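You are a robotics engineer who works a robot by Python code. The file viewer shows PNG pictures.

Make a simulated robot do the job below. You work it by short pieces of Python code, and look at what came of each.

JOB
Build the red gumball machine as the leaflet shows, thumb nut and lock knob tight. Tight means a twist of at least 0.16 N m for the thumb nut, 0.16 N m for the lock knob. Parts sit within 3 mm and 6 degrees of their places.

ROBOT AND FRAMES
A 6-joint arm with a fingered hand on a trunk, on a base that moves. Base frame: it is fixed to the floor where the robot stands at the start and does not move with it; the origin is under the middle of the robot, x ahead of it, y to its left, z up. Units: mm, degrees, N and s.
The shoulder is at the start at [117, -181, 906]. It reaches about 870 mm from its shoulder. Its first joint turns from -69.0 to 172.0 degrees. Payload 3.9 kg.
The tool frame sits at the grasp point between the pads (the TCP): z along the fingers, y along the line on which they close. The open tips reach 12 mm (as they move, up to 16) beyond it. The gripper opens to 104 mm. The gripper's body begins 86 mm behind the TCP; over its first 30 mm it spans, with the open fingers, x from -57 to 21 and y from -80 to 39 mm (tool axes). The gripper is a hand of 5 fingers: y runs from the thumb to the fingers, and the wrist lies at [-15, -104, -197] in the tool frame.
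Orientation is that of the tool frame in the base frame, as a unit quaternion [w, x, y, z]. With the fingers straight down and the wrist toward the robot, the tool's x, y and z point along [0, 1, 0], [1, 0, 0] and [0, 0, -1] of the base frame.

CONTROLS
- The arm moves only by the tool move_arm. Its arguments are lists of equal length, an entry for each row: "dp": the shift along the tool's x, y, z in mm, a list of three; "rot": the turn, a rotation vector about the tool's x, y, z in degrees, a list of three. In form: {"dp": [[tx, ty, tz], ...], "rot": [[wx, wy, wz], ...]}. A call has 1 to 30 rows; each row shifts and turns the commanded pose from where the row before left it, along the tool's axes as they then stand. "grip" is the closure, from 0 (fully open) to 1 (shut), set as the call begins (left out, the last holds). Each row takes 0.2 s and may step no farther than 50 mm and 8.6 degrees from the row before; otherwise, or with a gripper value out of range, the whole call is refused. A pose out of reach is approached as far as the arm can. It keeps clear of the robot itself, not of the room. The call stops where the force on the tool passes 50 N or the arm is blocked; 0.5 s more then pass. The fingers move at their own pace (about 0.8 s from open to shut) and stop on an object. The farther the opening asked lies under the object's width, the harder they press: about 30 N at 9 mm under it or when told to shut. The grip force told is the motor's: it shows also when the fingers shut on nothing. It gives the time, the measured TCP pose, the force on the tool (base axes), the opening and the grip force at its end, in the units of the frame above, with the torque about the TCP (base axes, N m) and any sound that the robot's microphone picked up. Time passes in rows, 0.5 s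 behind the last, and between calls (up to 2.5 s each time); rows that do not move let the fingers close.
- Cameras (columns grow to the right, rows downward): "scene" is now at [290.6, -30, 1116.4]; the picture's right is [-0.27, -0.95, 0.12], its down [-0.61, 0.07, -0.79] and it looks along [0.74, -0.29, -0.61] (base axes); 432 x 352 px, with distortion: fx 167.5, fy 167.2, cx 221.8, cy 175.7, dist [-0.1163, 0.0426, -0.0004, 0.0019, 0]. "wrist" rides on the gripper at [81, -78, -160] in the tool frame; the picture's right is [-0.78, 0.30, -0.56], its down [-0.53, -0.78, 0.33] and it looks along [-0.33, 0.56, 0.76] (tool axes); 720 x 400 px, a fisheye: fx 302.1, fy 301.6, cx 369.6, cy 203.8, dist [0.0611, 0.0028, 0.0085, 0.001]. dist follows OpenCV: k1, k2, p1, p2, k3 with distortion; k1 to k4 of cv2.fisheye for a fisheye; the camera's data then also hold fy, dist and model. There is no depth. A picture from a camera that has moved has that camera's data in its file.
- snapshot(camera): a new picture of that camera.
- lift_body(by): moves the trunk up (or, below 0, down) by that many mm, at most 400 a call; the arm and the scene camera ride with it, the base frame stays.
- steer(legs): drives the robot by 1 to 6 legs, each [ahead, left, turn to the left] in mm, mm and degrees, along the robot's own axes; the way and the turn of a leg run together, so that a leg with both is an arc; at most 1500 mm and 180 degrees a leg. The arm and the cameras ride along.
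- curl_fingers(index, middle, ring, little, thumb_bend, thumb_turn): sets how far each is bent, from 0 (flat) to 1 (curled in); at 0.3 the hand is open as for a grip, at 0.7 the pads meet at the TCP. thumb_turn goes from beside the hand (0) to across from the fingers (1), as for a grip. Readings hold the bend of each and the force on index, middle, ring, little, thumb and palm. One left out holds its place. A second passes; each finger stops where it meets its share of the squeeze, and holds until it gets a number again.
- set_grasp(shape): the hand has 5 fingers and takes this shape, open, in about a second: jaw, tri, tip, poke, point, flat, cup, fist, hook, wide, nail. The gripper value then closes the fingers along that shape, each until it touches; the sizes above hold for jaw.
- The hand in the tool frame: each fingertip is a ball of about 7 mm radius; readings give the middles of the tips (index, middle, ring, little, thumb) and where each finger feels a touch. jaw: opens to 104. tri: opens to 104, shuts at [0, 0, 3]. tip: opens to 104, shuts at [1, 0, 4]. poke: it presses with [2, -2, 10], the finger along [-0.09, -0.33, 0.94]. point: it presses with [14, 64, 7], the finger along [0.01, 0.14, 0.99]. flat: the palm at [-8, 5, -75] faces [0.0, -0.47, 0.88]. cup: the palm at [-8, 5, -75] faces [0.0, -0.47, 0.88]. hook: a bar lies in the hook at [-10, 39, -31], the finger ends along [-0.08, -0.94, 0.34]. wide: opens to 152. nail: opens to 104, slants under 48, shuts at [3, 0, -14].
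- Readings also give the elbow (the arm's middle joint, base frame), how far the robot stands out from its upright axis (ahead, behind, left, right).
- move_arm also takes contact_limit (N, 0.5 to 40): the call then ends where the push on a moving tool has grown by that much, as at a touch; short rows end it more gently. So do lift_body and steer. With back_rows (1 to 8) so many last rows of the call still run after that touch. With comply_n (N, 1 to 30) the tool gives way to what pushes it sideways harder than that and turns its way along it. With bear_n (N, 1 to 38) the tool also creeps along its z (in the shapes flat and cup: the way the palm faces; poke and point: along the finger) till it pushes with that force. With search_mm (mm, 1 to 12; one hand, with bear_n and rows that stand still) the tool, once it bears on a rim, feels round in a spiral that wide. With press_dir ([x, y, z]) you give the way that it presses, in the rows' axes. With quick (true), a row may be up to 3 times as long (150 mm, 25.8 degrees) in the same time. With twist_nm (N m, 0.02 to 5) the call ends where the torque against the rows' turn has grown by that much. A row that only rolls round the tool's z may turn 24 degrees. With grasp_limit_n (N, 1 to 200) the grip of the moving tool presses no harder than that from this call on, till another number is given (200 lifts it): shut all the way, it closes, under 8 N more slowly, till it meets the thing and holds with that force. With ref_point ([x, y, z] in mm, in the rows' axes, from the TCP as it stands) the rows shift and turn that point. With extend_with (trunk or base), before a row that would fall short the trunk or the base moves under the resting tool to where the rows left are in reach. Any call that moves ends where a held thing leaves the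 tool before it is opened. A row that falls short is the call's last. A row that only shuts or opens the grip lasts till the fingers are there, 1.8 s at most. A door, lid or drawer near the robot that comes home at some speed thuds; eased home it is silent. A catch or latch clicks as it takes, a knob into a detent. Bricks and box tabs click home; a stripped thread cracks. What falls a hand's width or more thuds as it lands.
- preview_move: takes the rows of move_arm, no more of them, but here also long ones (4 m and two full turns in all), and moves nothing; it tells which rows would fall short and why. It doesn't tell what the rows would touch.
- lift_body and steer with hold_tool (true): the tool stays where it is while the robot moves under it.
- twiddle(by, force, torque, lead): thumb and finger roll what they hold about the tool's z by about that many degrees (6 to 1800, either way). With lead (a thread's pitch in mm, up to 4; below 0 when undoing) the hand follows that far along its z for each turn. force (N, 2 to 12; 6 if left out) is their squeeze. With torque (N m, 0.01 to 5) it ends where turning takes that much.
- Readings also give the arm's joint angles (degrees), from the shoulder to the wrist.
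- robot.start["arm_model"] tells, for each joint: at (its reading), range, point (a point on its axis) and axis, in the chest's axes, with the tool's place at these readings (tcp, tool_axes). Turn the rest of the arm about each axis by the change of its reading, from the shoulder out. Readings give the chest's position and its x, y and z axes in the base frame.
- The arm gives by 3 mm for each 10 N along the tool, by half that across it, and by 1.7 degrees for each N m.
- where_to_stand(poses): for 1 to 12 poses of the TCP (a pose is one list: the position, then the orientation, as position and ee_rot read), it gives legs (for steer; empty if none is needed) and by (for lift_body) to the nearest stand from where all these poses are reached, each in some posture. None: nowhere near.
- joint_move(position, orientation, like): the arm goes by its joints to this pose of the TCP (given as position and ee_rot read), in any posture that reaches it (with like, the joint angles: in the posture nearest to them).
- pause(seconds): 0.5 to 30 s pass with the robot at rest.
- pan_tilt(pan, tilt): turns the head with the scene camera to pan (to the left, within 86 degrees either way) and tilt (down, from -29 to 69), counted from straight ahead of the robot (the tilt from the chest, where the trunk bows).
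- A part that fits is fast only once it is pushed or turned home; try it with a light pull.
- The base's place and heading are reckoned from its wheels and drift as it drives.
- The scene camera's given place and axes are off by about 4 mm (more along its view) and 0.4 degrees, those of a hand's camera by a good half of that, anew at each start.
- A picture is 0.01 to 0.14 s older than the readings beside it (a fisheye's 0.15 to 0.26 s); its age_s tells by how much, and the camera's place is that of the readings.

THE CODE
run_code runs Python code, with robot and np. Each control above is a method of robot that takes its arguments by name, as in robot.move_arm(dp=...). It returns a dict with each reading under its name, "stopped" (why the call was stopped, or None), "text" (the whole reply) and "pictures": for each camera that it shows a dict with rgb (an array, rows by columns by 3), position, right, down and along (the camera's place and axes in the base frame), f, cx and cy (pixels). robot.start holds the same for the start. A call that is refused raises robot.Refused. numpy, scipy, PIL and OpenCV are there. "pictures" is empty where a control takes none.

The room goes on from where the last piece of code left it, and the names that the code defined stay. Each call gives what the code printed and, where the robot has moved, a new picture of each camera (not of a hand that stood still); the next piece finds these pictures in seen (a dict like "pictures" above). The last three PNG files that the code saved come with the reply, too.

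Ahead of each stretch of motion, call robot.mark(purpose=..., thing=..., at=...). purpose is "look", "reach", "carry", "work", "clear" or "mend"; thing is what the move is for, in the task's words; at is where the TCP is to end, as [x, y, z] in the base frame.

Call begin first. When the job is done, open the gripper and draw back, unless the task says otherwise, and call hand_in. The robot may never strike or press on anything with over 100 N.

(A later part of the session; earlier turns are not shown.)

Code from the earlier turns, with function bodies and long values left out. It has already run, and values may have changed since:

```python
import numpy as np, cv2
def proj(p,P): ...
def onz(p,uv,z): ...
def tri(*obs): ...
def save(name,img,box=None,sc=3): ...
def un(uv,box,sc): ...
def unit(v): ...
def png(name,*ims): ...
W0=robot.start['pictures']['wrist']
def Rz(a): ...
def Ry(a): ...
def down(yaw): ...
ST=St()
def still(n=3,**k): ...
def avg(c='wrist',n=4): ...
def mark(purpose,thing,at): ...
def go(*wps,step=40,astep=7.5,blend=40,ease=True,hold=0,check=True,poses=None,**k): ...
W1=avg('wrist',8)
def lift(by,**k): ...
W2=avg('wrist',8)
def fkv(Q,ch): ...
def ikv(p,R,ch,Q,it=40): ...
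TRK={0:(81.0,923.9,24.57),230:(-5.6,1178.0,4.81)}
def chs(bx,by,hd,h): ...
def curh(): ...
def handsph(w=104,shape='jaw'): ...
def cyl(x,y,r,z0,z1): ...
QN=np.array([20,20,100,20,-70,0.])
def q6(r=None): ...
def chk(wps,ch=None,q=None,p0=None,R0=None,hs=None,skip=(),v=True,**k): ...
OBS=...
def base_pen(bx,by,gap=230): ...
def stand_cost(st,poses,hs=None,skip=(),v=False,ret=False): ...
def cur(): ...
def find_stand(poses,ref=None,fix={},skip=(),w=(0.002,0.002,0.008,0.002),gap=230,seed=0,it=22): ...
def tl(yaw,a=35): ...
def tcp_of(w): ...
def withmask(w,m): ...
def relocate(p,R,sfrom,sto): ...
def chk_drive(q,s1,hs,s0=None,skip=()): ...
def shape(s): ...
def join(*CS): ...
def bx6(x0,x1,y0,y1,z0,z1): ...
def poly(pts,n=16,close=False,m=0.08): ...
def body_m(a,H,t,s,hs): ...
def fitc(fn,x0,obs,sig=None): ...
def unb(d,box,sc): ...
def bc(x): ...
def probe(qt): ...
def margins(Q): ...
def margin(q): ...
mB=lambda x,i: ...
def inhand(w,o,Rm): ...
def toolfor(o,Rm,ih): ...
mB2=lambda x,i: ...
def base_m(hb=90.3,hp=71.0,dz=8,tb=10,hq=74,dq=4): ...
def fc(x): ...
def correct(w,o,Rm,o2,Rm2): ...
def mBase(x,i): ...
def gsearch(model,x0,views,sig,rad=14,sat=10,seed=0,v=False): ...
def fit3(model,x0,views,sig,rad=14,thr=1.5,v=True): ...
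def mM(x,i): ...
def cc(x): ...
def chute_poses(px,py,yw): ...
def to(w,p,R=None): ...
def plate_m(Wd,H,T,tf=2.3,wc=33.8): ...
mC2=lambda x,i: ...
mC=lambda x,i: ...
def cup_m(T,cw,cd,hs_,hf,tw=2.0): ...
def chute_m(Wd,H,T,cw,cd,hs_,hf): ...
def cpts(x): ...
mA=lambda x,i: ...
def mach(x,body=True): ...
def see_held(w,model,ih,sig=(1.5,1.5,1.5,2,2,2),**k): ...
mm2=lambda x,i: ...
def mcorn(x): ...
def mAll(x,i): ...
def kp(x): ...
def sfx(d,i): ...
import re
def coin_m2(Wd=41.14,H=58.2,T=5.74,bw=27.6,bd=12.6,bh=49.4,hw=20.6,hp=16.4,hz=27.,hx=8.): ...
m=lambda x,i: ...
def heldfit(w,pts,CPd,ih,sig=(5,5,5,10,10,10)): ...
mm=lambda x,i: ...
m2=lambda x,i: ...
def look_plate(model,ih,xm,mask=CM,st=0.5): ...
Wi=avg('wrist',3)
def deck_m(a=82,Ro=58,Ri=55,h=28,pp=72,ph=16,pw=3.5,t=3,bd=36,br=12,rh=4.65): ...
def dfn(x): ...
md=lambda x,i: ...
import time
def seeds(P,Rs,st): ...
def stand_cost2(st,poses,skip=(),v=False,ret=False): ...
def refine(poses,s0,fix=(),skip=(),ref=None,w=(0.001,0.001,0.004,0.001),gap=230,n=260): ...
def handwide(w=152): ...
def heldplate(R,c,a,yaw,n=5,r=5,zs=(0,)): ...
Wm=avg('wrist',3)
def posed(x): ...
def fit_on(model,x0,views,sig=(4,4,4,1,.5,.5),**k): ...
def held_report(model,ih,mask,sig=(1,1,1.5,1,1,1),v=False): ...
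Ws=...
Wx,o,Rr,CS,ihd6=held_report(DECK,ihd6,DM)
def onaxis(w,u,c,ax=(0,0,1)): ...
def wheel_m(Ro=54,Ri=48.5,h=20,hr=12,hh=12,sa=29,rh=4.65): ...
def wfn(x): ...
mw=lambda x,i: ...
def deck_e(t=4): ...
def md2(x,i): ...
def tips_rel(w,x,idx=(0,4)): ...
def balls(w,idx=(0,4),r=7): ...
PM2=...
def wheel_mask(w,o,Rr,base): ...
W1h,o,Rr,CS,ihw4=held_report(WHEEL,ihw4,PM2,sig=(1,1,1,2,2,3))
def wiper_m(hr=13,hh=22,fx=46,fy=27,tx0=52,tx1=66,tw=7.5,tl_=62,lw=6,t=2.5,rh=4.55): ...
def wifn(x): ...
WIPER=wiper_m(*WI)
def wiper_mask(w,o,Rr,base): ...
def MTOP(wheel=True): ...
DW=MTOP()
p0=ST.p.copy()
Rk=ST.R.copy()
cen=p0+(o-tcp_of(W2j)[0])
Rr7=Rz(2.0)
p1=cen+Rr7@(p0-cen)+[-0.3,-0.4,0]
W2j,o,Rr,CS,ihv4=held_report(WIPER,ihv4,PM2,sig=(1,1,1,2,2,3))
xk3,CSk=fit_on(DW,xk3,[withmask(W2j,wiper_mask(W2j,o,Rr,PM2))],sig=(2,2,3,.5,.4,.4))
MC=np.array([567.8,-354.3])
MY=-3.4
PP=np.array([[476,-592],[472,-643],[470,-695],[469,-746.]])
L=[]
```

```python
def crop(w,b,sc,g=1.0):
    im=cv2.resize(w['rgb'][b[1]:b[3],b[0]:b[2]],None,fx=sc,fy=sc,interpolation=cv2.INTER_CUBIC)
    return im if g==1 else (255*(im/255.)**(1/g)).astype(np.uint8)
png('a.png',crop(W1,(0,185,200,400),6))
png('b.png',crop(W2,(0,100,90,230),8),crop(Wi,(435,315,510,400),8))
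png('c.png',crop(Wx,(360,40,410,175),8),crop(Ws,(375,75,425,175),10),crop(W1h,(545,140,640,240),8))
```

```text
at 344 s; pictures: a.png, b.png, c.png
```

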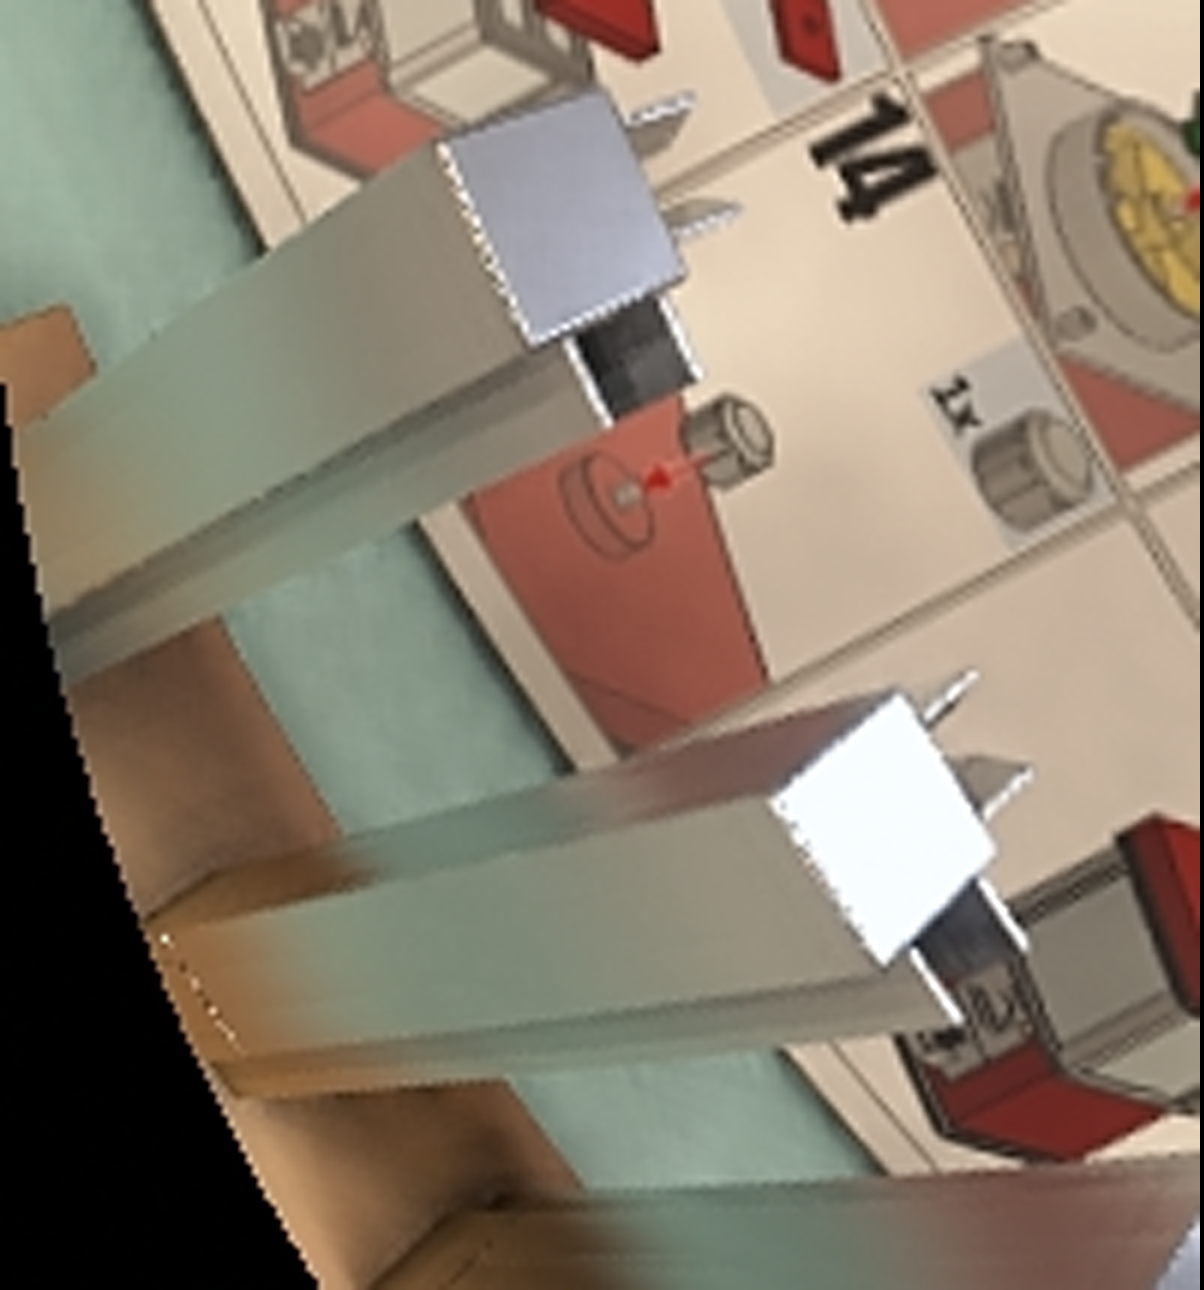

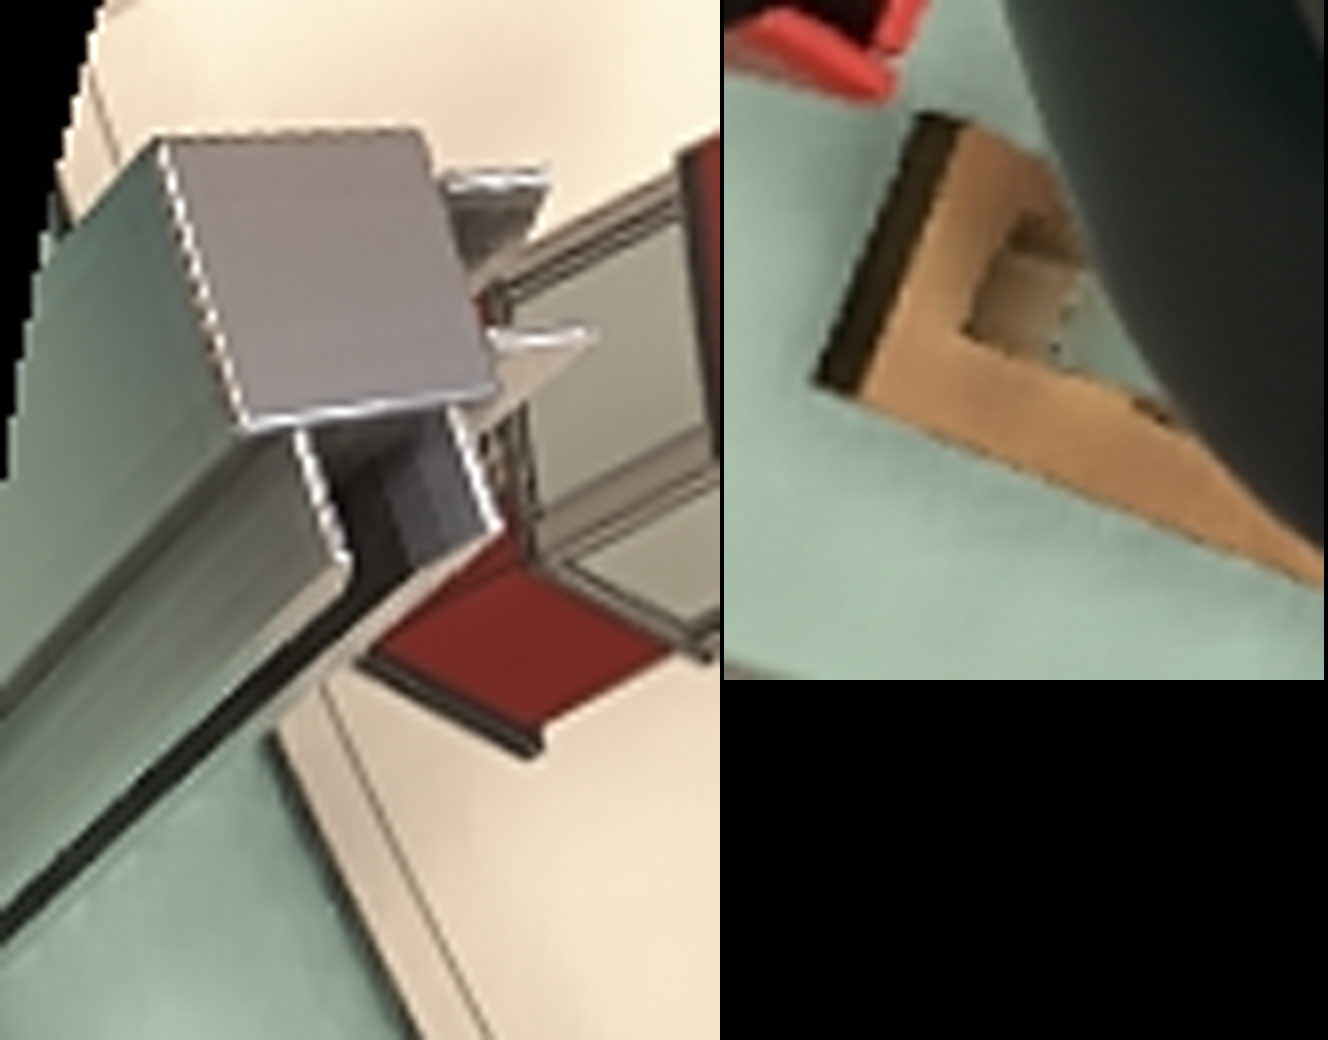

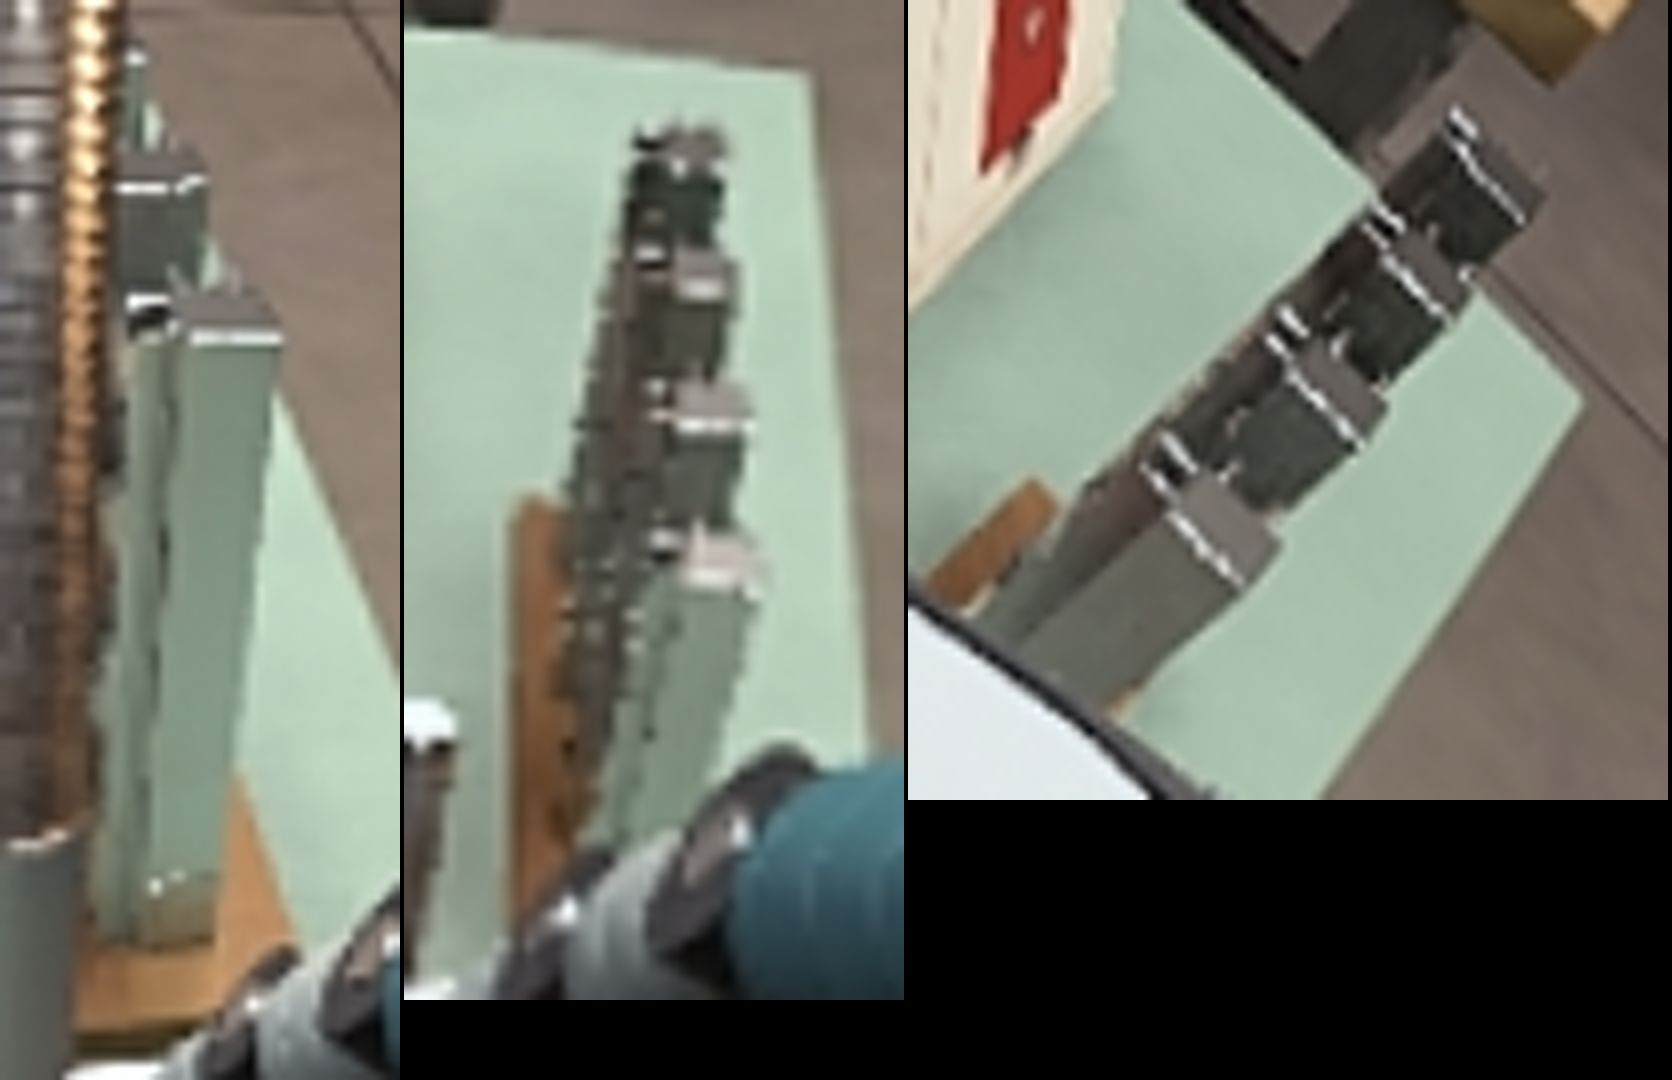

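```python
P4=onz(W2,un([(160,138),(425,130),(497,395),(248,432),(550,178),(597,332),(348,560),(500,525)],(0,100),8),890)[:,:2]
c=P4[:4].mean(0); a=np.degrees(np.arctan2(*(P4[1]+P4[2]-P4[0]-P4[3])[::-1])); print(c,a); print(((P4-c)@Rz(a)[:2,:2]).T)
for pts in([(440,143),(605,88),(685,272),(535,345),(695,97),(742,208),(610,422),(697,375)],[(772,797),(900,690),(995,850),(888,965),(977,672),(1033,768),(962,1022),(1028,948)]):
    P4=onz(W1,un(pts,(0,185),6),890)[:,:2]; c=P4[:4].mean(0); a=np.degrees(np.arctan2(*(P4[1]+P4[2]-P4[0]-P4[3])[::-1])); print(c,a); print(((P4-c)@Rz(a)[:2,:2]).T)
# tops from two recent views
uh=un([(1222-908,530),(1335-908,392),(1425-908,275),(1500-908,180)],(545,140),8); us_=un([(720-404,560),(712-404,402),(703-404,270),(695-404,145)],(375,75),10)
for a_,b_ in zip(uh,us_): print(tri((W1h,a_),(Ws,b_)),onz(W1h,a_,895),onz(Ws,b_,895))
ub=un([(178,940)],(360,40),8); ut=un([(232,340)],(360,40),8)
```

```text
[ 466.44 -748.57] -2.8896163024482746
[[ -7.49   7.72   7.19  -7.42  14.79  14.75  -4.4    4.76]
 [  7.76   7.64  -7.64  -7.76   4.51  -4.79 -14.95 -14.64]]
[ 474.04 -597.19] -2.2060212410868605
[[ -7.68   7.6    7.48  -7.4   15.46  15.3   -4.59   4.28]
 [  7.63   7.51  -7.51  -7.63   4.59  -4.84 -14.76 -14.77]]
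[ 471.53 -648.31] -1.8351880893999306
[[ -7.66   7.68   7.31  -7.32  15.51  15.34  -4.8    4.58]
 [  7.73   7.56  -7.56  -7.73   4.51  -4.91 -15.32 -15.43]]
(array([ 474.18, -608.03,  883.18]), [0.4, 0.4]) [ 476.69 -589.47  895.  ] [ 477.2  -595.06  895.  ]
(array([ 471.25, -661.98,  882.09]), [0.9, 0.9]) [ 474.65 -637.96  895.  ] [ 474.1  -646.59  895.  ]
(array([ 470.11, -705.67,  886.32]), [1.1, 1.1]) [ 472.9  -686.88  895.  ] [ 471.64 -694.62  895.  ]
(array([ 467.28, -758.29,  885.58]), [1.3, 1.3]) [ 470.6 -735.3  895. ] [ 468.83 -745.26  895.  ]
at 344 s; pictures: none, as the robot has not moved
```

```python
PP=np.array([[474.5,-600],[472,-651],[470,-701],[467.5,-752.]]); PY=-2.5
COR={'A':(-1,1,0),'B':(-1,-1,90),'C':(1,1,-90),'D':(1,-1,180)}
def corner(k,x=None):
    sx,sy,r=COR[k]; return MC+Rz(MY)[:2,:2]@np.array([sx,sy])*77.7
def post_poses(i,k,y0,y1):
    return [(np.r_[PP[i],878],down(PY+y0)),(np.r_[PP[i],915],down(PY+y0)),(np.r_[corner(k),1045],down(MY+y1)),(np.r_[corner(k),1010],down(MY+y1))]
t0=time.time()
base_=post_poses(1,'C',0,-90)+post_poses(2,'B',-90,0)+post_poses(3,'A',-90,-90)
for nm,ex_ in[('0>-180',post_poses(0,'D',0,-180)),('-180>0',post_poses(0,'D',-180,0)),('90>-90',post_poses(0,'D',90,-90))]:
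    pl=[p for j,p in enumerate(base_+ex_) if j%4 in(0,2)]
    s=find_stand(pl,skip=('posts',),it=12,w=(0.0003,0.0003,0.002,0.0005)); print(nm,s,stand_cost(s,pl,skip=('posts',)),time.time()-t0)
```

```text
stand [140. -16.  -8. 382.] err 44.7 sv 3 margin -29 armcl -9
[[   1.   56.   74.   73.  -48.  -26.]
 [  41.  -18.   72.  -54. -110.   76.]
 [  19.   37.   61.   -1.  -73.   75.]
 [ -10.   66.  133.   51.  -68.   31.]
 [  29.   38.   44.   -1.  -63.   69.]
 [  18.  -23.  109.  -71. -109.   57.]
 [  -7.   57.   87.   64.  -44.  -11.]
 [  54.    7.   32.   -4. -115.  159.]]
0>-180 [139.55 -15.74  -8.02 381.63] 47.342029581070605 19.646069049835205
stand [ -22. -524.   40.  394.] err 69.8 sv 3 margin -7 armcl 61
[[ -32.   39.  120.   -3.  -66.   71.]
 [  55.   -6.   29.  -31. -115.  123.]
 [  -6.   26.  103.   -2. -115.  129.]
 [  18.  -11.  115.  -36. -101.   27.]
 [ -15.   38.  107.   13. -115.  138.]
 [  65.  -17.   27.  -29. -115.  141.]
 [  15.   32.   85.   61. -115. -128.]
 [  33.   10.   89.  -15.  -93.   36.]]
-180>0 [ -21.71 -524.13   40.33  393.74] 46.898655610183646 36.67481327056885
stand [-28. -86.  -2. 260.] err 72.3 sv 2 margin -5 armcl 99
[[  25.   50.   79.   52.  -69.   -9.]
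 [ 114.  -14.    2.  -23.  -79.  123.]
 [  45.   30.   54.  -14.  -88.   71.]
 [  41.   23.  112.   24. -113.   10.]
 [  53.   32.   38.  -14.  -78.   68.]
 [  55.  -22.   74.  -63. -115.   70.]
 [  49.   37.   43.   65. -115.  -99.]
 [  89.   -1.    6.  -37.  -93.   90.]]
90>-90 [-27.6  -85.9   -2.15 260.43] 47.89111411809455 53.4685435295105
at 344 s; pictures: none, as the robot has not moved
```

```python
I0=(np.zeros(3),np.eye(3))
def grid(xs=(-60,0,60,120,170),ys=np.arange(-600,351,60),hds=np.arange(-60,61,15),hs=(230,310,390),gap=230):
    return np.array([[x,y,a,h] for x in xs for y in ys for a in hds for h in hs if base_pen(x,y,gap)<=0],float)
def reach(poses,S,it=16):
    """cost table [stand,pose] and joints"""
    C=[chs(*s) for s in S]; c0=np.array([c[0] for c in C]); c1=np.array([c[1] for c in C]); out=[];QQ=[]
    for p,R in poses:
        P=np.einsum('nji,nj->ni',c1,p-c0); Rs=c1.transpose(0,2,1)@R
        wr=P+Rs@np.array([-15,-104,-197.]); d=np.linalg.norm(wr-[40,-180,0],axis=1); ok=(d>280)&(d<720)&(wr[:,0]>60)
        yw=np.degrees(np.arctan2(R[1,1]+R[1,2],R[0,1]+R[0,2]))-S[:,2]; yw=(yw+200)%360-200
        Q=np.tile(QN,(len(S),1)); Q[:,5]=np.clip(-0.9*yw,-150,150); Q[:,3]=np.clip(0.5*yw,-45,45)
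        cost=np.full(len(S),99.)
        if ok.any():
            q,e,s=ikv(P[ok],Rs[ok],I0,Q[ok],it); m=margins(q); Q[ok]=q
            cost[ok]=e/2+np.maximum(0,55-s)/10+np.maximum(0,14-m)/3+10*(q[:,1]>75)+10*(q[:,4]>-8)
        out.append(cost); QQ.append(Q)
    return np.array(out).T,np.array(QQ).transpose(1,0,2)
SG=grid(); print(len(SG)); t0=time.time()
YW=(-180,-90,0,90)
pk=[(np.r_[PP[i],895],down(PY+y)) for i in range(4) for y in YW]; CK,QK=reach(pk,SG); print(time.time()-t0)
pl=[(np.r_[corner(k),1040],down(MY+y)) for k in 'ABCD' for y in YW]; CL,QL=reach(pl,SG); print(time.time()-t0)
print((CK<1).sum(0).reshape(4,4)); print((CL<1).sum(0).reshape(4,4))
for ki,k in enumerate('ABCD'):
    for i in range(4):
        best=[]
        for a,y0 in enumerate(YW):
            y1=(y0+COR[k][2]+180)%360-180; b=YW.index(y1)
            c=np.maximum(CK[:,4*i+a],CL[:,4*ki+b]); j=c.argmin()
            if c[j]<2.5: best.append('%d>%d n%d c%.1f %s'%(y0,y1,(c<1).sum(),c[j],SG[j].astype(int)))
        print(k,i,best)
```

```text
2079
2.480844020843506
5.656012058258057
[[  0 138 203  84]
 [  0 139 204  77]
 [  1 138 200  66]
 [  0 140 198  57]]
[[  0  28 107  41]
 [  0  59 123  20]
 [  0  25 237 105]
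 [  0  24 213  64]]
A 0 ['0>0 n5 c0.3 [ 60   0   0 390]', '90>90 n4 c0.0 [ -60 -600   45  390]']
A 1 ['0>0 n0 c1.3 [ -60 -120   15  390]', '90>90 n2 c0.0 [ -60 -480   30  390]']
A 2 ['0>0 n0 c1.6 [ -60 -120   15  390]', '90>90 n1 c0.8 [ -60 -480   30  390]']
A 3 ['90>90 n0 c1.6 [ -60 -540   30  390]']
B 0 ['-90>0 n29 c0.0 [ 60   0 -15 390]', '0>90 n7 c0.0 [ -60 -420   30  390]']
B 1 ['-90>0 n19 c0.0 [120   0 -15 390]', '0>90 n3 c0.0 [ -60 -600   45  390]']
B 2 ['-90>0 n15 c0.0 [ -60 -240   15  390]', '0>90 n0 c1.1 [ -60 -600   30  390]']
B 3 ['-90>0 n9 c0.0 [ -60 -240   15  390]', '0>90 n0 c1.1 [ -60 -600   30  390]']
C 0 ['-180>90 n0 c1.3 [   0 -600   60  390]', '0>-90 n0 c1.6 [ 60   0   0 390]', '90>0 n10 c0.0 [ -60 -420   30  390]']
C 1 ['-180>90 n0 c1.1 [  60 -540   45  390]', '0>-90 n0 c1.6 [ 60   0   0 390]', '90>0 n5 c0.5 [ -60 -300   15  310]']
C 2 ['-180>90 n1 c0.8 [  60 -600   45  390]', '0>-90 n0 c2.1 [ 60 -60   0 390]', '90>0 n1 c0.8 [ -60 -480   30  390]']
C 3 ['-180>90 n0 c1.2 [   0 -600   45  390]', '90>0 n0 c1.7 [ -60 -480   30  390]']
D 0 ['-180>0 n0 c1.2 [ -60 -600   60  390]', '-90>90 n0 c1.8 [  60 -180   15  390]', '90>-90 n0 c2.2 [  60 -180    0  390]']
D 1 ['-180>0 n0 c1.1 [  60 -540   45  390]', '-90>90 n0 c1.8 [  60 -180   15  390]', '90>-90 n0 c2.3 [  60 -180    0  390]']
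D 2 ['-180>0 n1 c0.8 [  60 -600   45  390]', '-90>90 n0 c1.4 [   0 -300   15  390]']
D 3 ['-180>0 n0 c1.1 [   0 -600   45  390]', '-90>90 n1 c0.9 [ -60 -360   30  390]']
at 344 s; pictures: none, as the robot has not moved
```

```python
print('pole',onz(Ws,(600,201),0),onz(Wx,(594,152),0),'pole2',onz(Wm,(72,81),0))
SG2=grid(xs=(-120,-60,0,60,120),ys=np.arange(-600,1,50),hds=np.arange(-10,61,10),hs=(330,395)); print(len(SG2)); t0=time.time()
TI=(-15,0,18)
pk=[(np.r_[PP[i],895],tl(PY+y,a)) for i in range(4) for y in YW for a in TI]; CK,QK=reach(pk,SG2); CK=CK.reshape(-1,4,4,3)
pl=[(np.r_[corner(k),1040],tl(MY+y,a)) for k in 'ABCD' for y in YW for a in TI]; CL,QL=reach(pl,SG2); CL=CL.reshape(-1,4,4,3); print(time.time()-t0)
import itertools
TT=np.zeros((len(SG2),4,4)); AR=np.zeros((len(SG2),4,4),int)
for ki,k in enumerate('ABCD'):
    ix=[YW.index((y0+COR[k][2]+180)%360-180) for y0 in YW]
    for i in range(4):
        c=(np.maximum(CK[:,i],CL[:,ki][:,ix])+0.15*np.array([1,0,1])).reshape(len(SG2),-1); TT[:,ki,i]=c.min(1); AR[:,ki,i]=c.argmin(1)
res=[]
for perm in itertools.permutations(range(4)):
    c=sum(TT[:,ki,perm[ki]] for ki in range(4))
    for j in np.argsort(c)[:3]: res.append((c[j],j,perm))
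for c,j,perm in sorted(res)[:12]:
    print('%.1f'%c,SG2[j].astype(int),[('ABCD'[ki],perm[ki],YW[AR[j,ki,perm[ki]]//3],TI[AR[j,ki,perm[ki]]%3],round(TT[j,ki,perm[ki]],1)) for ki in range(4)])
```

```text
pole [-1142.39 -1110.98     0.  ] [-1146.09 -1122.4      0.  ] pole2 [-935.68 2112.87    0.  ]
1040
15.67980170249939
1.1 [ -60 -300   20  395] [('A', 1, 90, -15, np.float64(0.9)), ('B', 2, -90, 0, np.float64(0.0)), ('C', 0, 90, 0, np.float64(0.0)), ('D', 3, -90, -15, np.float64(0.2))]
1.5 [ -60 -450   30  395] [('A', 1, 90, 0, np.float64(0.5)), ('B', 3, -90, 18, np.float64(0.2)), ('C', 0, 90, 0, np.float64(0.0)), ('D', 2, 90, 18, np.float64(0.9))]
1.5 [ -60 -300   20  395] [('A', 2, 90, -15, np.float64(1.3)), ('B', 1, 0, 0, np.float64(0.1)), ('C', 0, 90, 0, np.float64(0.0)), ('D', 3, -90, -15, np.float64(0.2))]
1.7 [ -60 -300   20  395] [('A', 0, 90, -15, np.float64(0.9)), ('B', 2, -90, 0, np.float64(0.0)), ('C', 1, 90, -15, np.float64(0.6)), ('D', 3, -90, -15, np.float64(0.2))]
1.7 [ -60 -450   30  395] [('A', 0, 90, 0, np.float64(0.5)), ('B', 3, -90, 18, np.float64(0.2)), ('C', 1, 90, 18, np.float64(0.2)), ('D', 2, 90, 18, np.float64(0.9))]
1.7 [ -60 -450   30  395] [('A', 2, 90, 0, np.float64(1.1)), ('B', 3, -90, 18, np.float64(0.2)), ('C', 0, 90, 0, np.float64(0.0)), ('D', 1, 90, 18, np.float64(0.5))]
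1.9 [ -60 -450   30  395] [('A', 2, 90, 0, np.float64(1.1)), ('B', 3, -90, 18, np.float64(0.2)), ('C', 1, 90, 18, np.float64(0.2)), ('D', 0, 90, 18, np.float64(0.5))]
1.9 [ -60 -250   20  395] [('A', 0, 90, -15, np.float64(0.5)), ('B', 3, -90, 0, np.float64(0.0)), ('C', 1, 90, -15, np.float64(1.3)), ('D', 2, -90, -15, np.float64(0.2))]
1.9 [ -60 -250   20  395] [('A', 1, 90, -15, np.float64(1.3)), ('B', 3, -90, 0, np.float64(0.0)), ('C', 0, 90, -15, np.float64(0.5)), ('D', 2, -90, -15, np.float64(0.2))]
2.0 [ -60 -450   30  395] [('A', 0, 90, 0, np.float64(0.5)), ('B', 3, -90, 18, np.float64(0.2)), ('C', 2, 90, 18, np.float64(0.9)), ('D', 1, 90, 18, np.float64(0.5))]
2.0 [ -60 -450   30  395] [('A', 1, 90, 0, np.float64(0.5)), ('B', 3, -90, 18, np.float64(0.2)), ('C', 2, 90, 18, np.float64(0.9)), ('D', 0, 90, 18, np.float64(0.5))]
2.1 [ -60 -300   20  395] [('A', 2, 90, -15, np.float64(1.3)), ('B', 0, 0, 0, np.float64(0.0)), ('C', 1, 90, -15, np.float64(0.6)), ('D', 3, -90, -15, np.float64(0.2))]
at 344 s; pictures: none, as the robot has not moved
```

```python
p0=ST.p.copy(); Rk=ST.R.copy(); xh=unit(Rk[:,0]*[1,1,0]); OBS['rod']=cyl(MC[0],MC[1],4,740,1083)
wps=[(p0+[0,0,16]-xh*5,Rk),(p0+[0,0,40]-xh*60+[0,0,0],Rk)]
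chk(wps,hs=handsph(42,'tip'),skip=('ring',))
mark('clear','wiper',wps[-1][0])
still(1,grip=0.58)
go(*wps,step=18,blend=10)
W3a=avg('wrist',3); save('a.png',W3a,(200,100,470,400),4)
mark('reach','posts',ST.p+[0,0,165])
lift(165); print(curh())
W3b=avg('wrist',3)
```

```text
err 0.0 sv 46 margin 38 dq 4 q [ 51.  51.  62.  59. -77.  11.] {'rod': (8, 23), 'deckp': (43, 37), 'body': (53, 37), 'pin-1-1': (61, 33)}
t 345.4 stop None | p [ 568.2 -356.9  931. ] err [ 0.1 -0.2 -0.4] rerr [0. 0. 0.] | F [-0.2, -0.5, -1.2] M [0.0, -0.02, 0.0] | w 45.8 gf 0.0 [0.0, 0.1, 0.0, 0.1, 0.0, 0.1] | q [44.2, 45.4, 0.0, 69.9, 54.1, -72.9, 18.5]
   > mean force: [-0.06, 0.36, 0.71]
   > joints allow a turn about the tool's z of: [80.0, -40.0]
t 347.1 stop None | p [ 537.9 -407.9  972.3] err [0.81 0.16 0.9 ] rerr [-0.01 -0.04  0.15] | F [-0.1, 0.9, -0.3] M [0.0, 0.01, -0.02] | w 44.1 gf 0.0 [0.1, 0.0, 0.0, 0.1, 0.1, 0.0] | q [50.7, 51.1, 0.0, 62.6, 59.2, -76.8, 12.0]
   > joints allow a turn about the tool's z of: [70.0, -30.0]
t 349.7 stop None | p [ 536.2 -407.6 1135.3] err [0. 0. 0.] rerr [0. 0. 0.] | F [0.0, 0.0, 0.0] M [0.0, 0.02, -0.02] | w 44.1 gf 0.1 [0.1, 0.0, 0.0, 0.1, 0.0, 0.0] | q [52.9, 46.8, 0.0, 54.1, 53.8, -76.1, 7.3]
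   chest [8.2, 235.7, 1343.9] [[0.9918, -0.1281, -0.0015], [0.1281, 0.9918, 0.0022], [0.0012, -0.0024, 1.0]] [-446.0, 11.0]
396.0
at 350 s; pictures: scene, wrist, a.png
```

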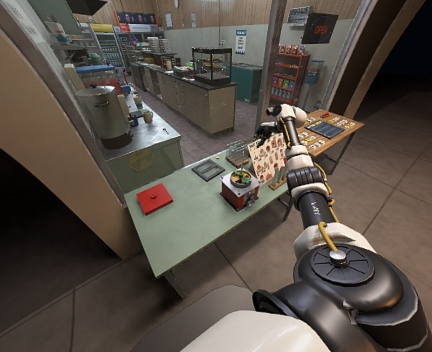

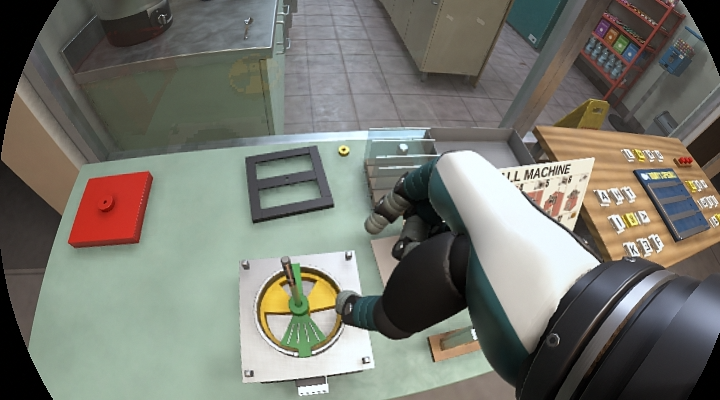

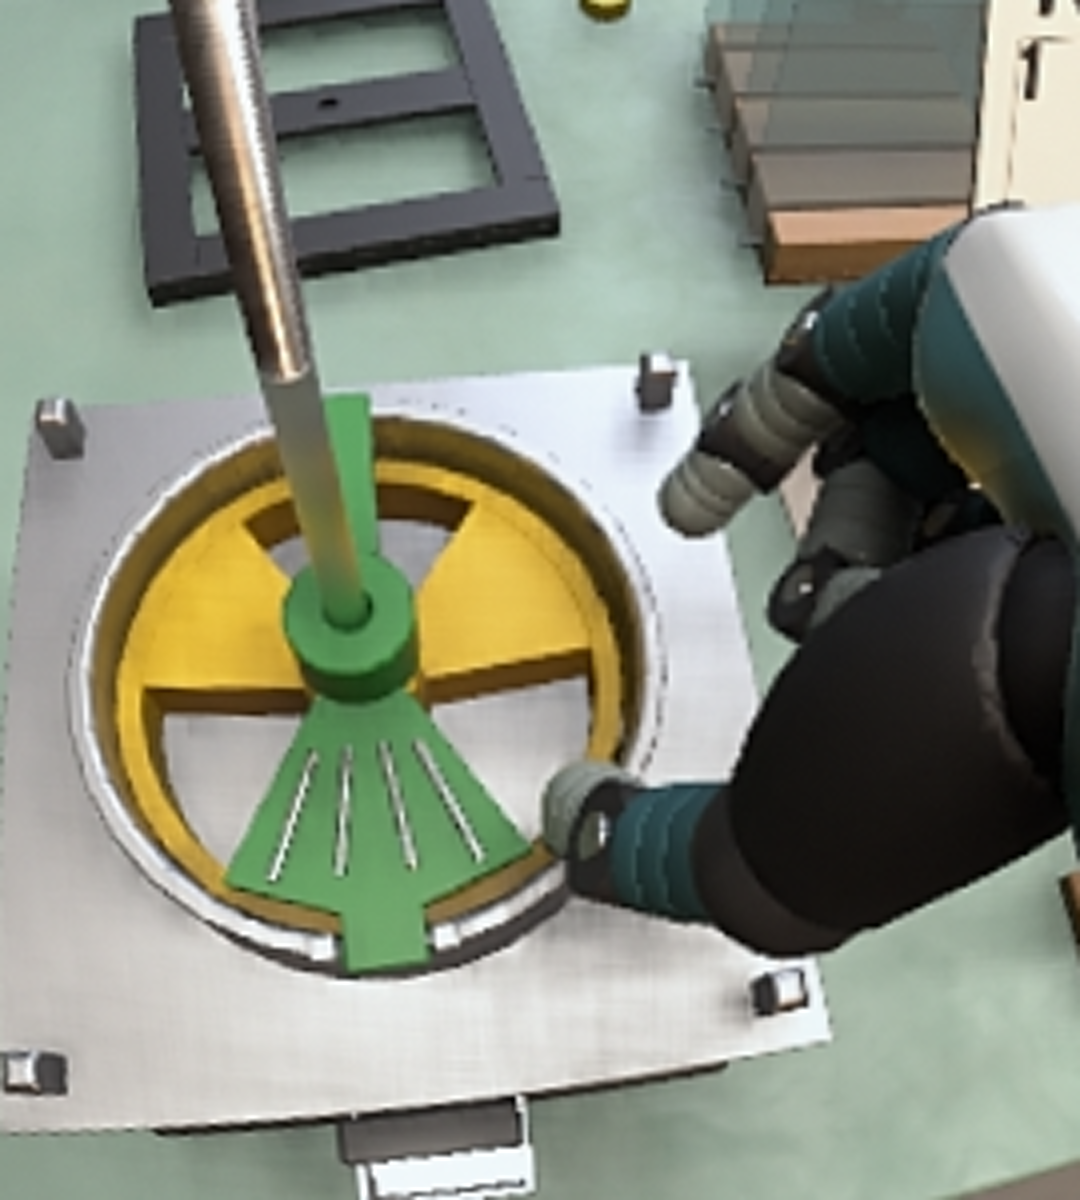

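```python
TRK[396]=(-26.0,1343.9,0.07); TRK[286]=(-26.0,1234.,0.1)
SG3=grid(xs=(-120,-90,-60,-30,0,30),ys=np.arange(-480,-199,40),hds=np.arange(5,41,5),hs=(396,)); print(len(SG3))
TI=(-22,-12,0)
pk=[(np.r_[PP[i],895],tl(PY+y,a)) for i in range(4) for y in YW for a in TI]; CK,QK=reach(pk,SG3); CK=CK.reshape(-1,4,4,3)
pl=[(np.r_[corner(k),1035],tl(MY+y,a)) for k in 'ABCD' for y in YW for a in TI]; CL,QL=reach(pl,SG3); CL=CL.reshape(-1,4,4,3)
TT=np.zeros((len(SG3),4,4)); AR=np.zeros((len(SG3),4,4),int)
for ki,k in enumerate('ABCD'):
    ix=[YW.index((y0+COR[k][2]+180)%360-180) for y0 in YW]
    for i in range(4):
        c=(np.maximum(CK[:,i],CL[:,ki][:,ix])+0.1*np.array([1,0,0])).reshape(len(SG3),-1); TT[:,ki,i]=c.min(1); AR[:,ki,i]=c.argmin(1)
res=[]
for perm in itertools.permutations(range(4)):
    c=sum(TT[:,ki,perm[ki]] for ki in range(4))
    for j in np.argsort(c)[:2]: res.append((c[j],j,perm))
for c,j,perm in sorted(res)[:14]:
    print('%.1f'%c,SG3[j].astype(int),[('ABCD'[ki],perm[ki],YW[AR[j,ki,perm[ki]]//3],TI[AR[j,ki,perm[ki]]%3],float(round(TT[j,ki,perm[ki]],1))) for ki in range(4)])
```

```text
384
0.9 [ -60 -280   20  396] [('A', 1, 90, -12, 0.8), ('B', 2, -90, 0, 0.0), ('C', 0, 90, -12, 0.0), ('D', 3, -90, -12, 0.1)]
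1.0 [ -60 -280   20  396] [('A', 0, 90, -22, 0.3), ('B', 2, -90, 0, 0.0), ('C', 1, 90, -12, 0.7), ('D', 3, -90, -12, 0.1)]
1.0 [ -30 -240   15  396] [('A', 1, 90, -22, 0.8), ('B', 2, -90, 0, 0.0), ('C', 0, 90, 0, 0.3), ('D', 3, -90, -12, 0.0)]
1.1 [ -30 -240   15  396] [('A', 1, 90, -22, 0.8), ('B', 3, -90, -12, 0.0), ('C', 0, 90, 0, 0.3), ('D', 2, -90, -12, 0.1)]
1.1 [ -30 -240   15  396] [('A', 0, 90, -22, 0.3), ('B', 2, -90, 0, 0.0), ('C', 1, 90, -12, 0.8), ('D', 3, -90, -12, 0.0)]
1.2 [ -30 -240   15  396] [('A', 0, 90, -22, 0.3), ('B', 3, -90, -12, 0.0), ('C', 1, 90, -12, 0.8), ('D', 2, -90, -12, 0.1)]
1.5 [ -60 -280   20  396] [('A', 2, 90, -22, 1.4), ('B', 1, 0, -12, 0.0), ('C', 0, 90, -12, 0.0), ('D', 3, -90, -12, 0.1)]
1.5 [ -60 -320   20  396] [('A', 2, 90, -12, 0.9), ('B', 1, 0, -12, 0.0), ('C', 0, 90, 0, 0.0), ('D', 3, -90, -12, 0.6)]
1.6 [ -90 -320   20  396] [('A', 1, 90, -12, 0.1), ('B', 3, -90, -12, 0.0), ('C', 0, 90, 0, 0.1), ('D', 2, -90, -22, 1.5)]
1.8 [ -60 -280   20  396] [('A', 0, 90, -22, 0.3), ('B', 1, 0, -12, 0.0), ('C', 2, 90, -22, 1.4), ('D', 3, -90, -12, 0.1)]
1.8 [ -60 -320   20  396] [('A', 2, 90, -12, 0.9), ('B', 0, 0, -12, 0.0), ('C', 1, 90, -12, 0.3), ('D', 3, -90, -12, 0.6)]
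1.8 [ -60 -280   20  396] [('A', 0, 90, -22, 0.3), ('B', 3, -90, 0, 0.0), ('C', 1, 90, -12, 0.7), ('D', 2, -90, -12, 0.9)]
2.2 [ -30 -240   15  396] [('A', 0, 90, -22, 0.3), ('B', 1, 0, -12, 0.0), ('C', 2, 90, -12, 1.9), ('D', 3, -90, -12, 0.0)]
2.2 [ -90 -360   20  396] [('A', 2, 90, -12, 0.2), ('B', 0, 0, -12, 0.0), ('C', 1, 90, 0, 0.5), ('D', 3, -90, -22, 1.5)]
at 350 s; pictures: none, as the robot has not moved
```

```python
sT=np.array([-55,-285,20,396.]); chT=chs(*sT)
OBS['wiperhub']=cyl(MC[0],MC[1],13,910,937)
def hs_post(a,w=22): 
    d=Ry(a).T@np.array([0,0,1.]); return np.r_[handsph(w,'tip'),np.c_[np.outer(np.linspace(0,120,7),d),np.full(7,11)]]
PLAN=[('C',0,90,0,-12),('A',1,90,90,-12),('B',2,-90,0,-6),('D',3,-90,90,-12)]
def carry_wps(k,i,y0,y1,a,z=1046):
    c=corner(k); R=lambda f:tl(PY+y0+(MY+y1-PY-y0)*f,a); P=lambda x,y,zz=z:np.array([x,y,zz],float)
    first=(np.r_[PP[i],925],R(0))
    if k=='C': return [first,(P(500,-530,1040),R(.2)),(P(640,-440),R(.5)),(P(675,-350),R(.8)),(P(*c),R(1))]
    if k=='A': return [first,(P(440,-560,1000),R(0)),(P(440,-400),R(1)),(P(*c),R(1))]
    if k=='B': return [first,(P(470,-600,1000),R(.35)),(P(*c),R(1))]
    if k=='D': return [first,(P(490,-660,1020),R(.2)),(P(530,-520,1065),R(.55)),(P(*c),R(1))]
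chk_drive(q6(),sT,handsph(42,'tip')); p3,R3=relocate(ST.p,ST.R,cur(),sT); print(p3)
k,i,y0,y1,a=PLAN[0]
c=chk([(np.array([540,-640,1100.]),tl(40,5)),(np.r_[PP[i],960],tl(PY+y0,a)),(np.r_[PP[i],878],tl(PY+y0,a))],ch=chT,q=q6(),p0=p3,R0=R3,hs=handsph(42,'tip'),skip=('posts',))
for k,i,y0,y1,a in PLAN:
    print(k,end=' '); w_=carry_wps(k,i,y0,y1,a)
    c=chk(w_,ch=chT,q=reach([w_[0]],sT[None],40)[1][0,0],p0=w_[0][0]-[0,0,45],R0=w_[0][1],hs=hs_post(a),skip=('posts','table'),blend=30)
```

```text
drive {'rod': (70, 21), 'leaflet': (126, 21), 'wiperhub': (197, 37), 'ring': (217, 37)} basepen 0
[ 685.49 -625.16 1135.3 ]
err 0.0 sv 18 margin 37 dq 10 q [ -1.  56.  82.  92. -67. -88.] {'leaflet': (104, 31), 'deckp': (113, 19), 'pin-1-1': (118, 19), 'body': (123, 19)}
C err 0.0 sv 29 margin 16 dq 17 q [ 50.  -7.  57. -30. -78.  22.] {'pin11': (17, 44), 'pin1-1': (17, 44), 'ring': (30, 44), 'deckp': (34, 44)}
A err 63.0 sv 0 margin 3 dq 45 q [  29.    6.  107.   37. -105.  -53.] {'pin-11': (17, 44), 'ring': (28, 44), 'pin-1-1': (31, 44), 'deckp': (35, 44)}
B err 0.0 sv 68 margin 3 dq 9 q [  17.    9.  117.  -10. -101.   16.] {'pin-1-1': (14, 44), 'deckp': (31, 44), 'ring': (37, 44), 'body': (42, 44)}
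D err 0.0 sv 59 margin 6 dq 10 q [ 50.  28.  62.  54. -94. -76.] {'pin1-1': (17, 44), 'deckp': (35, 44), 'ring': (40, 44), 'body': (45, 44)}
at 350 s; pictures: none, as the robot has not moved
```

```python
def yaw_of(R): return np.degrees(np.arctan2(R[1,1],R[0,1]))
def tilt_of(R):
    M=down(yaw_of(R)).T@R; return np.degrees(np.arctan2(M[0,2],M[2,2]))
def qof(p,R,st=None):
    st=cur() if st is None else np.array(st,float); return reach([(np.array(p,float),R)],st[None],45)[1][0,0]
def jw(A,B,st=None,n=5,qa=None,qb=None,zmin=None,level=True):
    """way points between poses A and B along a joint-space blend"""
    st=cur() if st is None else np.array(st,float); ch=chs(*st)
    qa=qof(*A,st) if qa is None else qa; qb=qof(*B,st) if qb is None else qb
    t=np.arange(1,n)/n; p,R,_,_=fkv(qa+t[:,None]*(qb-qa),ch); out=[]
    e0=A[0]-fkv(qa,ch)[0][0]; e1=B[0]-fkv(qb,ch)[0][0]
    for f,pp,RR in zip(t,p,R):
        pp=pp+e0*(1-f)+e1*f
        if zmin is not None: pp[2]=np.interp(f,np.linspace(0,1,len(zmin)),zmin)
        out.append((pp,tl(yaw_of(RR),tilt_of(A[1])*(1-f)+tilt_of(B[1])*f) if level else RR))
    return out+[B]
def pw(w): print([(tuple(int(v) for v in p),int(yaw_of(R))) for p,R in w])
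k,i,y0,y1,a=PLAN[0]
w_=jw((p3,R3),(np.r_[PP[i],975],tl(PY+y0,a)),sT,qa=q6()); pw(w_)
c=chk(w_+[(np.r_[PP[i],878],tl(PY+y0,a))],ch=chT,q=q6(),p0=p3,R0=R3,hs=handsph(42,'tip'),skip=('posts',))
for k,i,y0,y1,a in PLAN:
    A=(np.r_[PP[i],930],tl(PY+y0,a)); B=(np.r_[corner(k),1046],tl(MY+y1,a))
    w_=jw(A,B,sT,zmin=[930,1020,1046,1046,1046,1046]); print(k,qof(*A,sT).round(),qof(*B,sT).round()); pw(w_)
    c=chk([A]+w_,ch=chT,q=qof(*A,sT),p0=A[0]-[0,0,50],R0=A[1],hs=hs_post(a),skip=('posts','table'),blend=30)
```

```text
[((652, -649, 1096), 12), ((616, -659, 1064), 30), ((577, -653, 1036), 49), ((532, -632, 1006), 68), ((474, -600, 975), 87)]
err 0.0 sv 34 margin 31 dq 9 q [ -1.  56.  82.  92. -67. -88.] {'leaflet': (73, 21), 'deckp': (113, 19), 'pin-1-1': (118, 19), 'body': (123, 19)}
C [ -6.  66.  89. 100. -63. -82.] [ 50.  -7.  57. -30. -78.  22.]
[((517, -600, 1020), 67), ((556, -562, 1046), 47), ((595, -488, 1046), 29), ((630, -390, 1046), 11), ((649, -281, 1046), -3)]
err 0.0 sv 26 margin 16 dq 14 q [ 50.  -7.  57. -30. -78.  22.] {'ring': (6, 44), 'rod': (16, 35), 'pin11': (17, 44), 'pin1-1': (26, 44)}
A [ -6.  69.  81. 108. -65. -92.] [  29.    6.  107.   37. -105.  -53.]
[((464, -573, 1020), 91), ((470, -491, 1046), 94), ((483, -410, 1046), 94), ((494, -336, 1046), 92), ((494, -272, 1046), 86)]
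err 0.0 sv 16 margin 10 dq 14 q [  29.    6.  107.   37. -105.  -53.] {'ring': (9, 44), 'pin-11': (17, 44), 'pin-1-1': (20, 44), 'rod': (32, 32)}
B [  13.   36.   80.   -0. -108.   97.] [  17.    9.  117.  -10. -101.   16.]
[((484, -630, 1020), -73), ((491, -565, 1046), -54), ((493, -509, 1046), -36), ((491, -463, 1046), -18), ((485, -427, 1046), -3)]
err 8.7 sv 68 margin 0 dq 8 q [  17.    9.  117.  -10. -101.   16.] {'pin-1-1': (17, 44), 'deckp': (35, 44), 'ring': (37, 44), 'body': (45, 44)}
D [  17.   40.   69.    2. -105.   90.] [ 50.  28.  62.  54. -94. -76.]
[((489, -683, 1020), -63), ((515, -620, 1046), -23), ((549, -563, 1046), 20), ((592, -504, 1046), 55), ((640, -436, 1046), 86)]
err 0.0 sv 48 margin 5 dq 10 q [ 50.  28.  62.  54. -94. -76.] {'pin1-1': (17, 44), 'leaflet': (32, 44), 'deckp': (35, 44), 'ring': (40, 44)}
at 350 s; pictures: none, as the robot has not moved
```

```python
SG4=grid(xs=(-60,-20,20,60,100,140,180),ys=np.arange(-240,161,40),hds=np.arange(-30,21,7.5),hs=(396,)); print(len(SG4))
TI=(-22,-11,0,12)
pk=[(np.r_[PP[i],900],tl(PY+y,a)) for i in range(4) for y in YW for a in TI]; CK,QK=reach(pk,SG4); CK=CK.reshape(-1,4,4,4)
pl=[(np.r_[corner(k),1035],tl(MY+y,a)) for k in 'ABCD' for y in YW for a in TI]; CL,QL=reach(pl,SG4); CL=CL.reshape(-1,4,4,4)
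CK[:,:,3]+=5
TT=np.zeros((len(SG4),4,4)); AR=np.zeros((len(SG4),4,4),int)
for ki,k in enumerate('ABCD'):
    ix=[YW.index((y0+COR[k][2]+180)%360-180) for y0 in YW]
    for i in range(4):
        c=(np.maximum(CK[:,i],CL[:,ki][:,ix])+0.1*np.array([1,0,0,1])).reshape(len(SG4),-1); TT[:,ki,i]=c.min(1); AR[:,ki,i]=c.argmin(1)
for ks in('ABC','AC','BD','BCD'):
    res=[]
    for perm in itertools.permutations(range(4),len(ks)):
        c=sum(TT[:,'ABCD'.index(k),i] for k,i in zip(ks,perm))
        res.append((c.min(),c.argmin(),perm))
    for c,j,perm in sorted(res)[:4]:
        print('%.1f'%c,SG4[j].astype(int),[(k,i,YW[AR[j,'ABCD'.index(k),i]//4],TI[AR[j,'ABCD'.index(k),i]%4],float(round(TT[j,'ABCD'.index(k),i],1))) for k,i in zip(ks,perm)])
```

```text
525
1.0 [ -20 -120    7  396] [('A', 0, 0, 12, 0.2), ('B', 2, 0, -11, 0.0), ('C', 1, 0, 12, 0.7)]
1.0 [ -20 -120    7  396] [('A', 1, 0, 12, 0.7), ('B', 2, 0, -11, 0.0), ('C', 0, 0, 12, 0.2)]
1.3 [ -20 -120    7  396] [('A', 1, 0, 12, 0.7), ('B', 3, 0, -22, 0.3), ('C', 0, 0, 12, 0.2)]
1.3 [ -20 -120    7  396] [('A', 0, 0, 12, 0.2), ('B', 3, 0, -22, 0.3), ('C', 1, 0, 12, 0.7)]
1.0 [ -20 -120    7  396] [('A', 0, 0, 12, 0.2), ('C', 1, 0, 12, 0.7)]
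1.0 [ -20 -120    7  396] [('A', 1, 0, 12, 0.7), ('C', 0, 0, 12, 0.2)]
2.1 [ 60 -40   0 396] [('A', 0, 0, 12, 0.5), ('C', 2, 0, 0, 1.6)]
2.2 [ -20 -120    7  396] [('A', 2, 0, 12, 2.0), ('C', 0, 0, 12, 0.2)]
0.0 [ -20 -200   15  396] [('B', 2, -90, -11, 0.0), ('D', 3, -90, -11, 0.0)]
0.0 [ -20 -240   15  396] [('B', 0, 0, 0, 0.0), ('D', 3, -90, -11, 0.0)]
0.0 [ -20 -200   15  396] [('B', 3, -90, -11, 0.0), ('D', 2, -90, -11, 0.0)]
0.1 [ -20 -200    7  396] [('B', 0, -90, 0, 0.0), ('D', 1, -90, -22, 0.1)]
1.7 [ -20 -120    7  396] [('B', 2, 0, -11, 0.0), ('C', 1, 0, 12, 0.7), ('D', 0, -90, -22, 1.0)]
1.9 [ 60 -40   0 396] [('B', 1, 0, -11, 0.1), ('C', 2, 0, 0, 1.6), ('D', 0, -90, -22, 0.1)]
2.0 [ -20 -120    7  396] [('B', 3, 0, -22, 0.3), ('C', 1, 0, 12, 0.7), ('D', 0, -90, -22, 1.0)]
2.2 [  20 -120    7  396] [('B', 0, -90, -11, 0.5), ('C', 2, 0, 12, 1.6), ('D', 1, -90, -22, 0.1)]
at 350 s; pictures: none, as the robot has not moved
```

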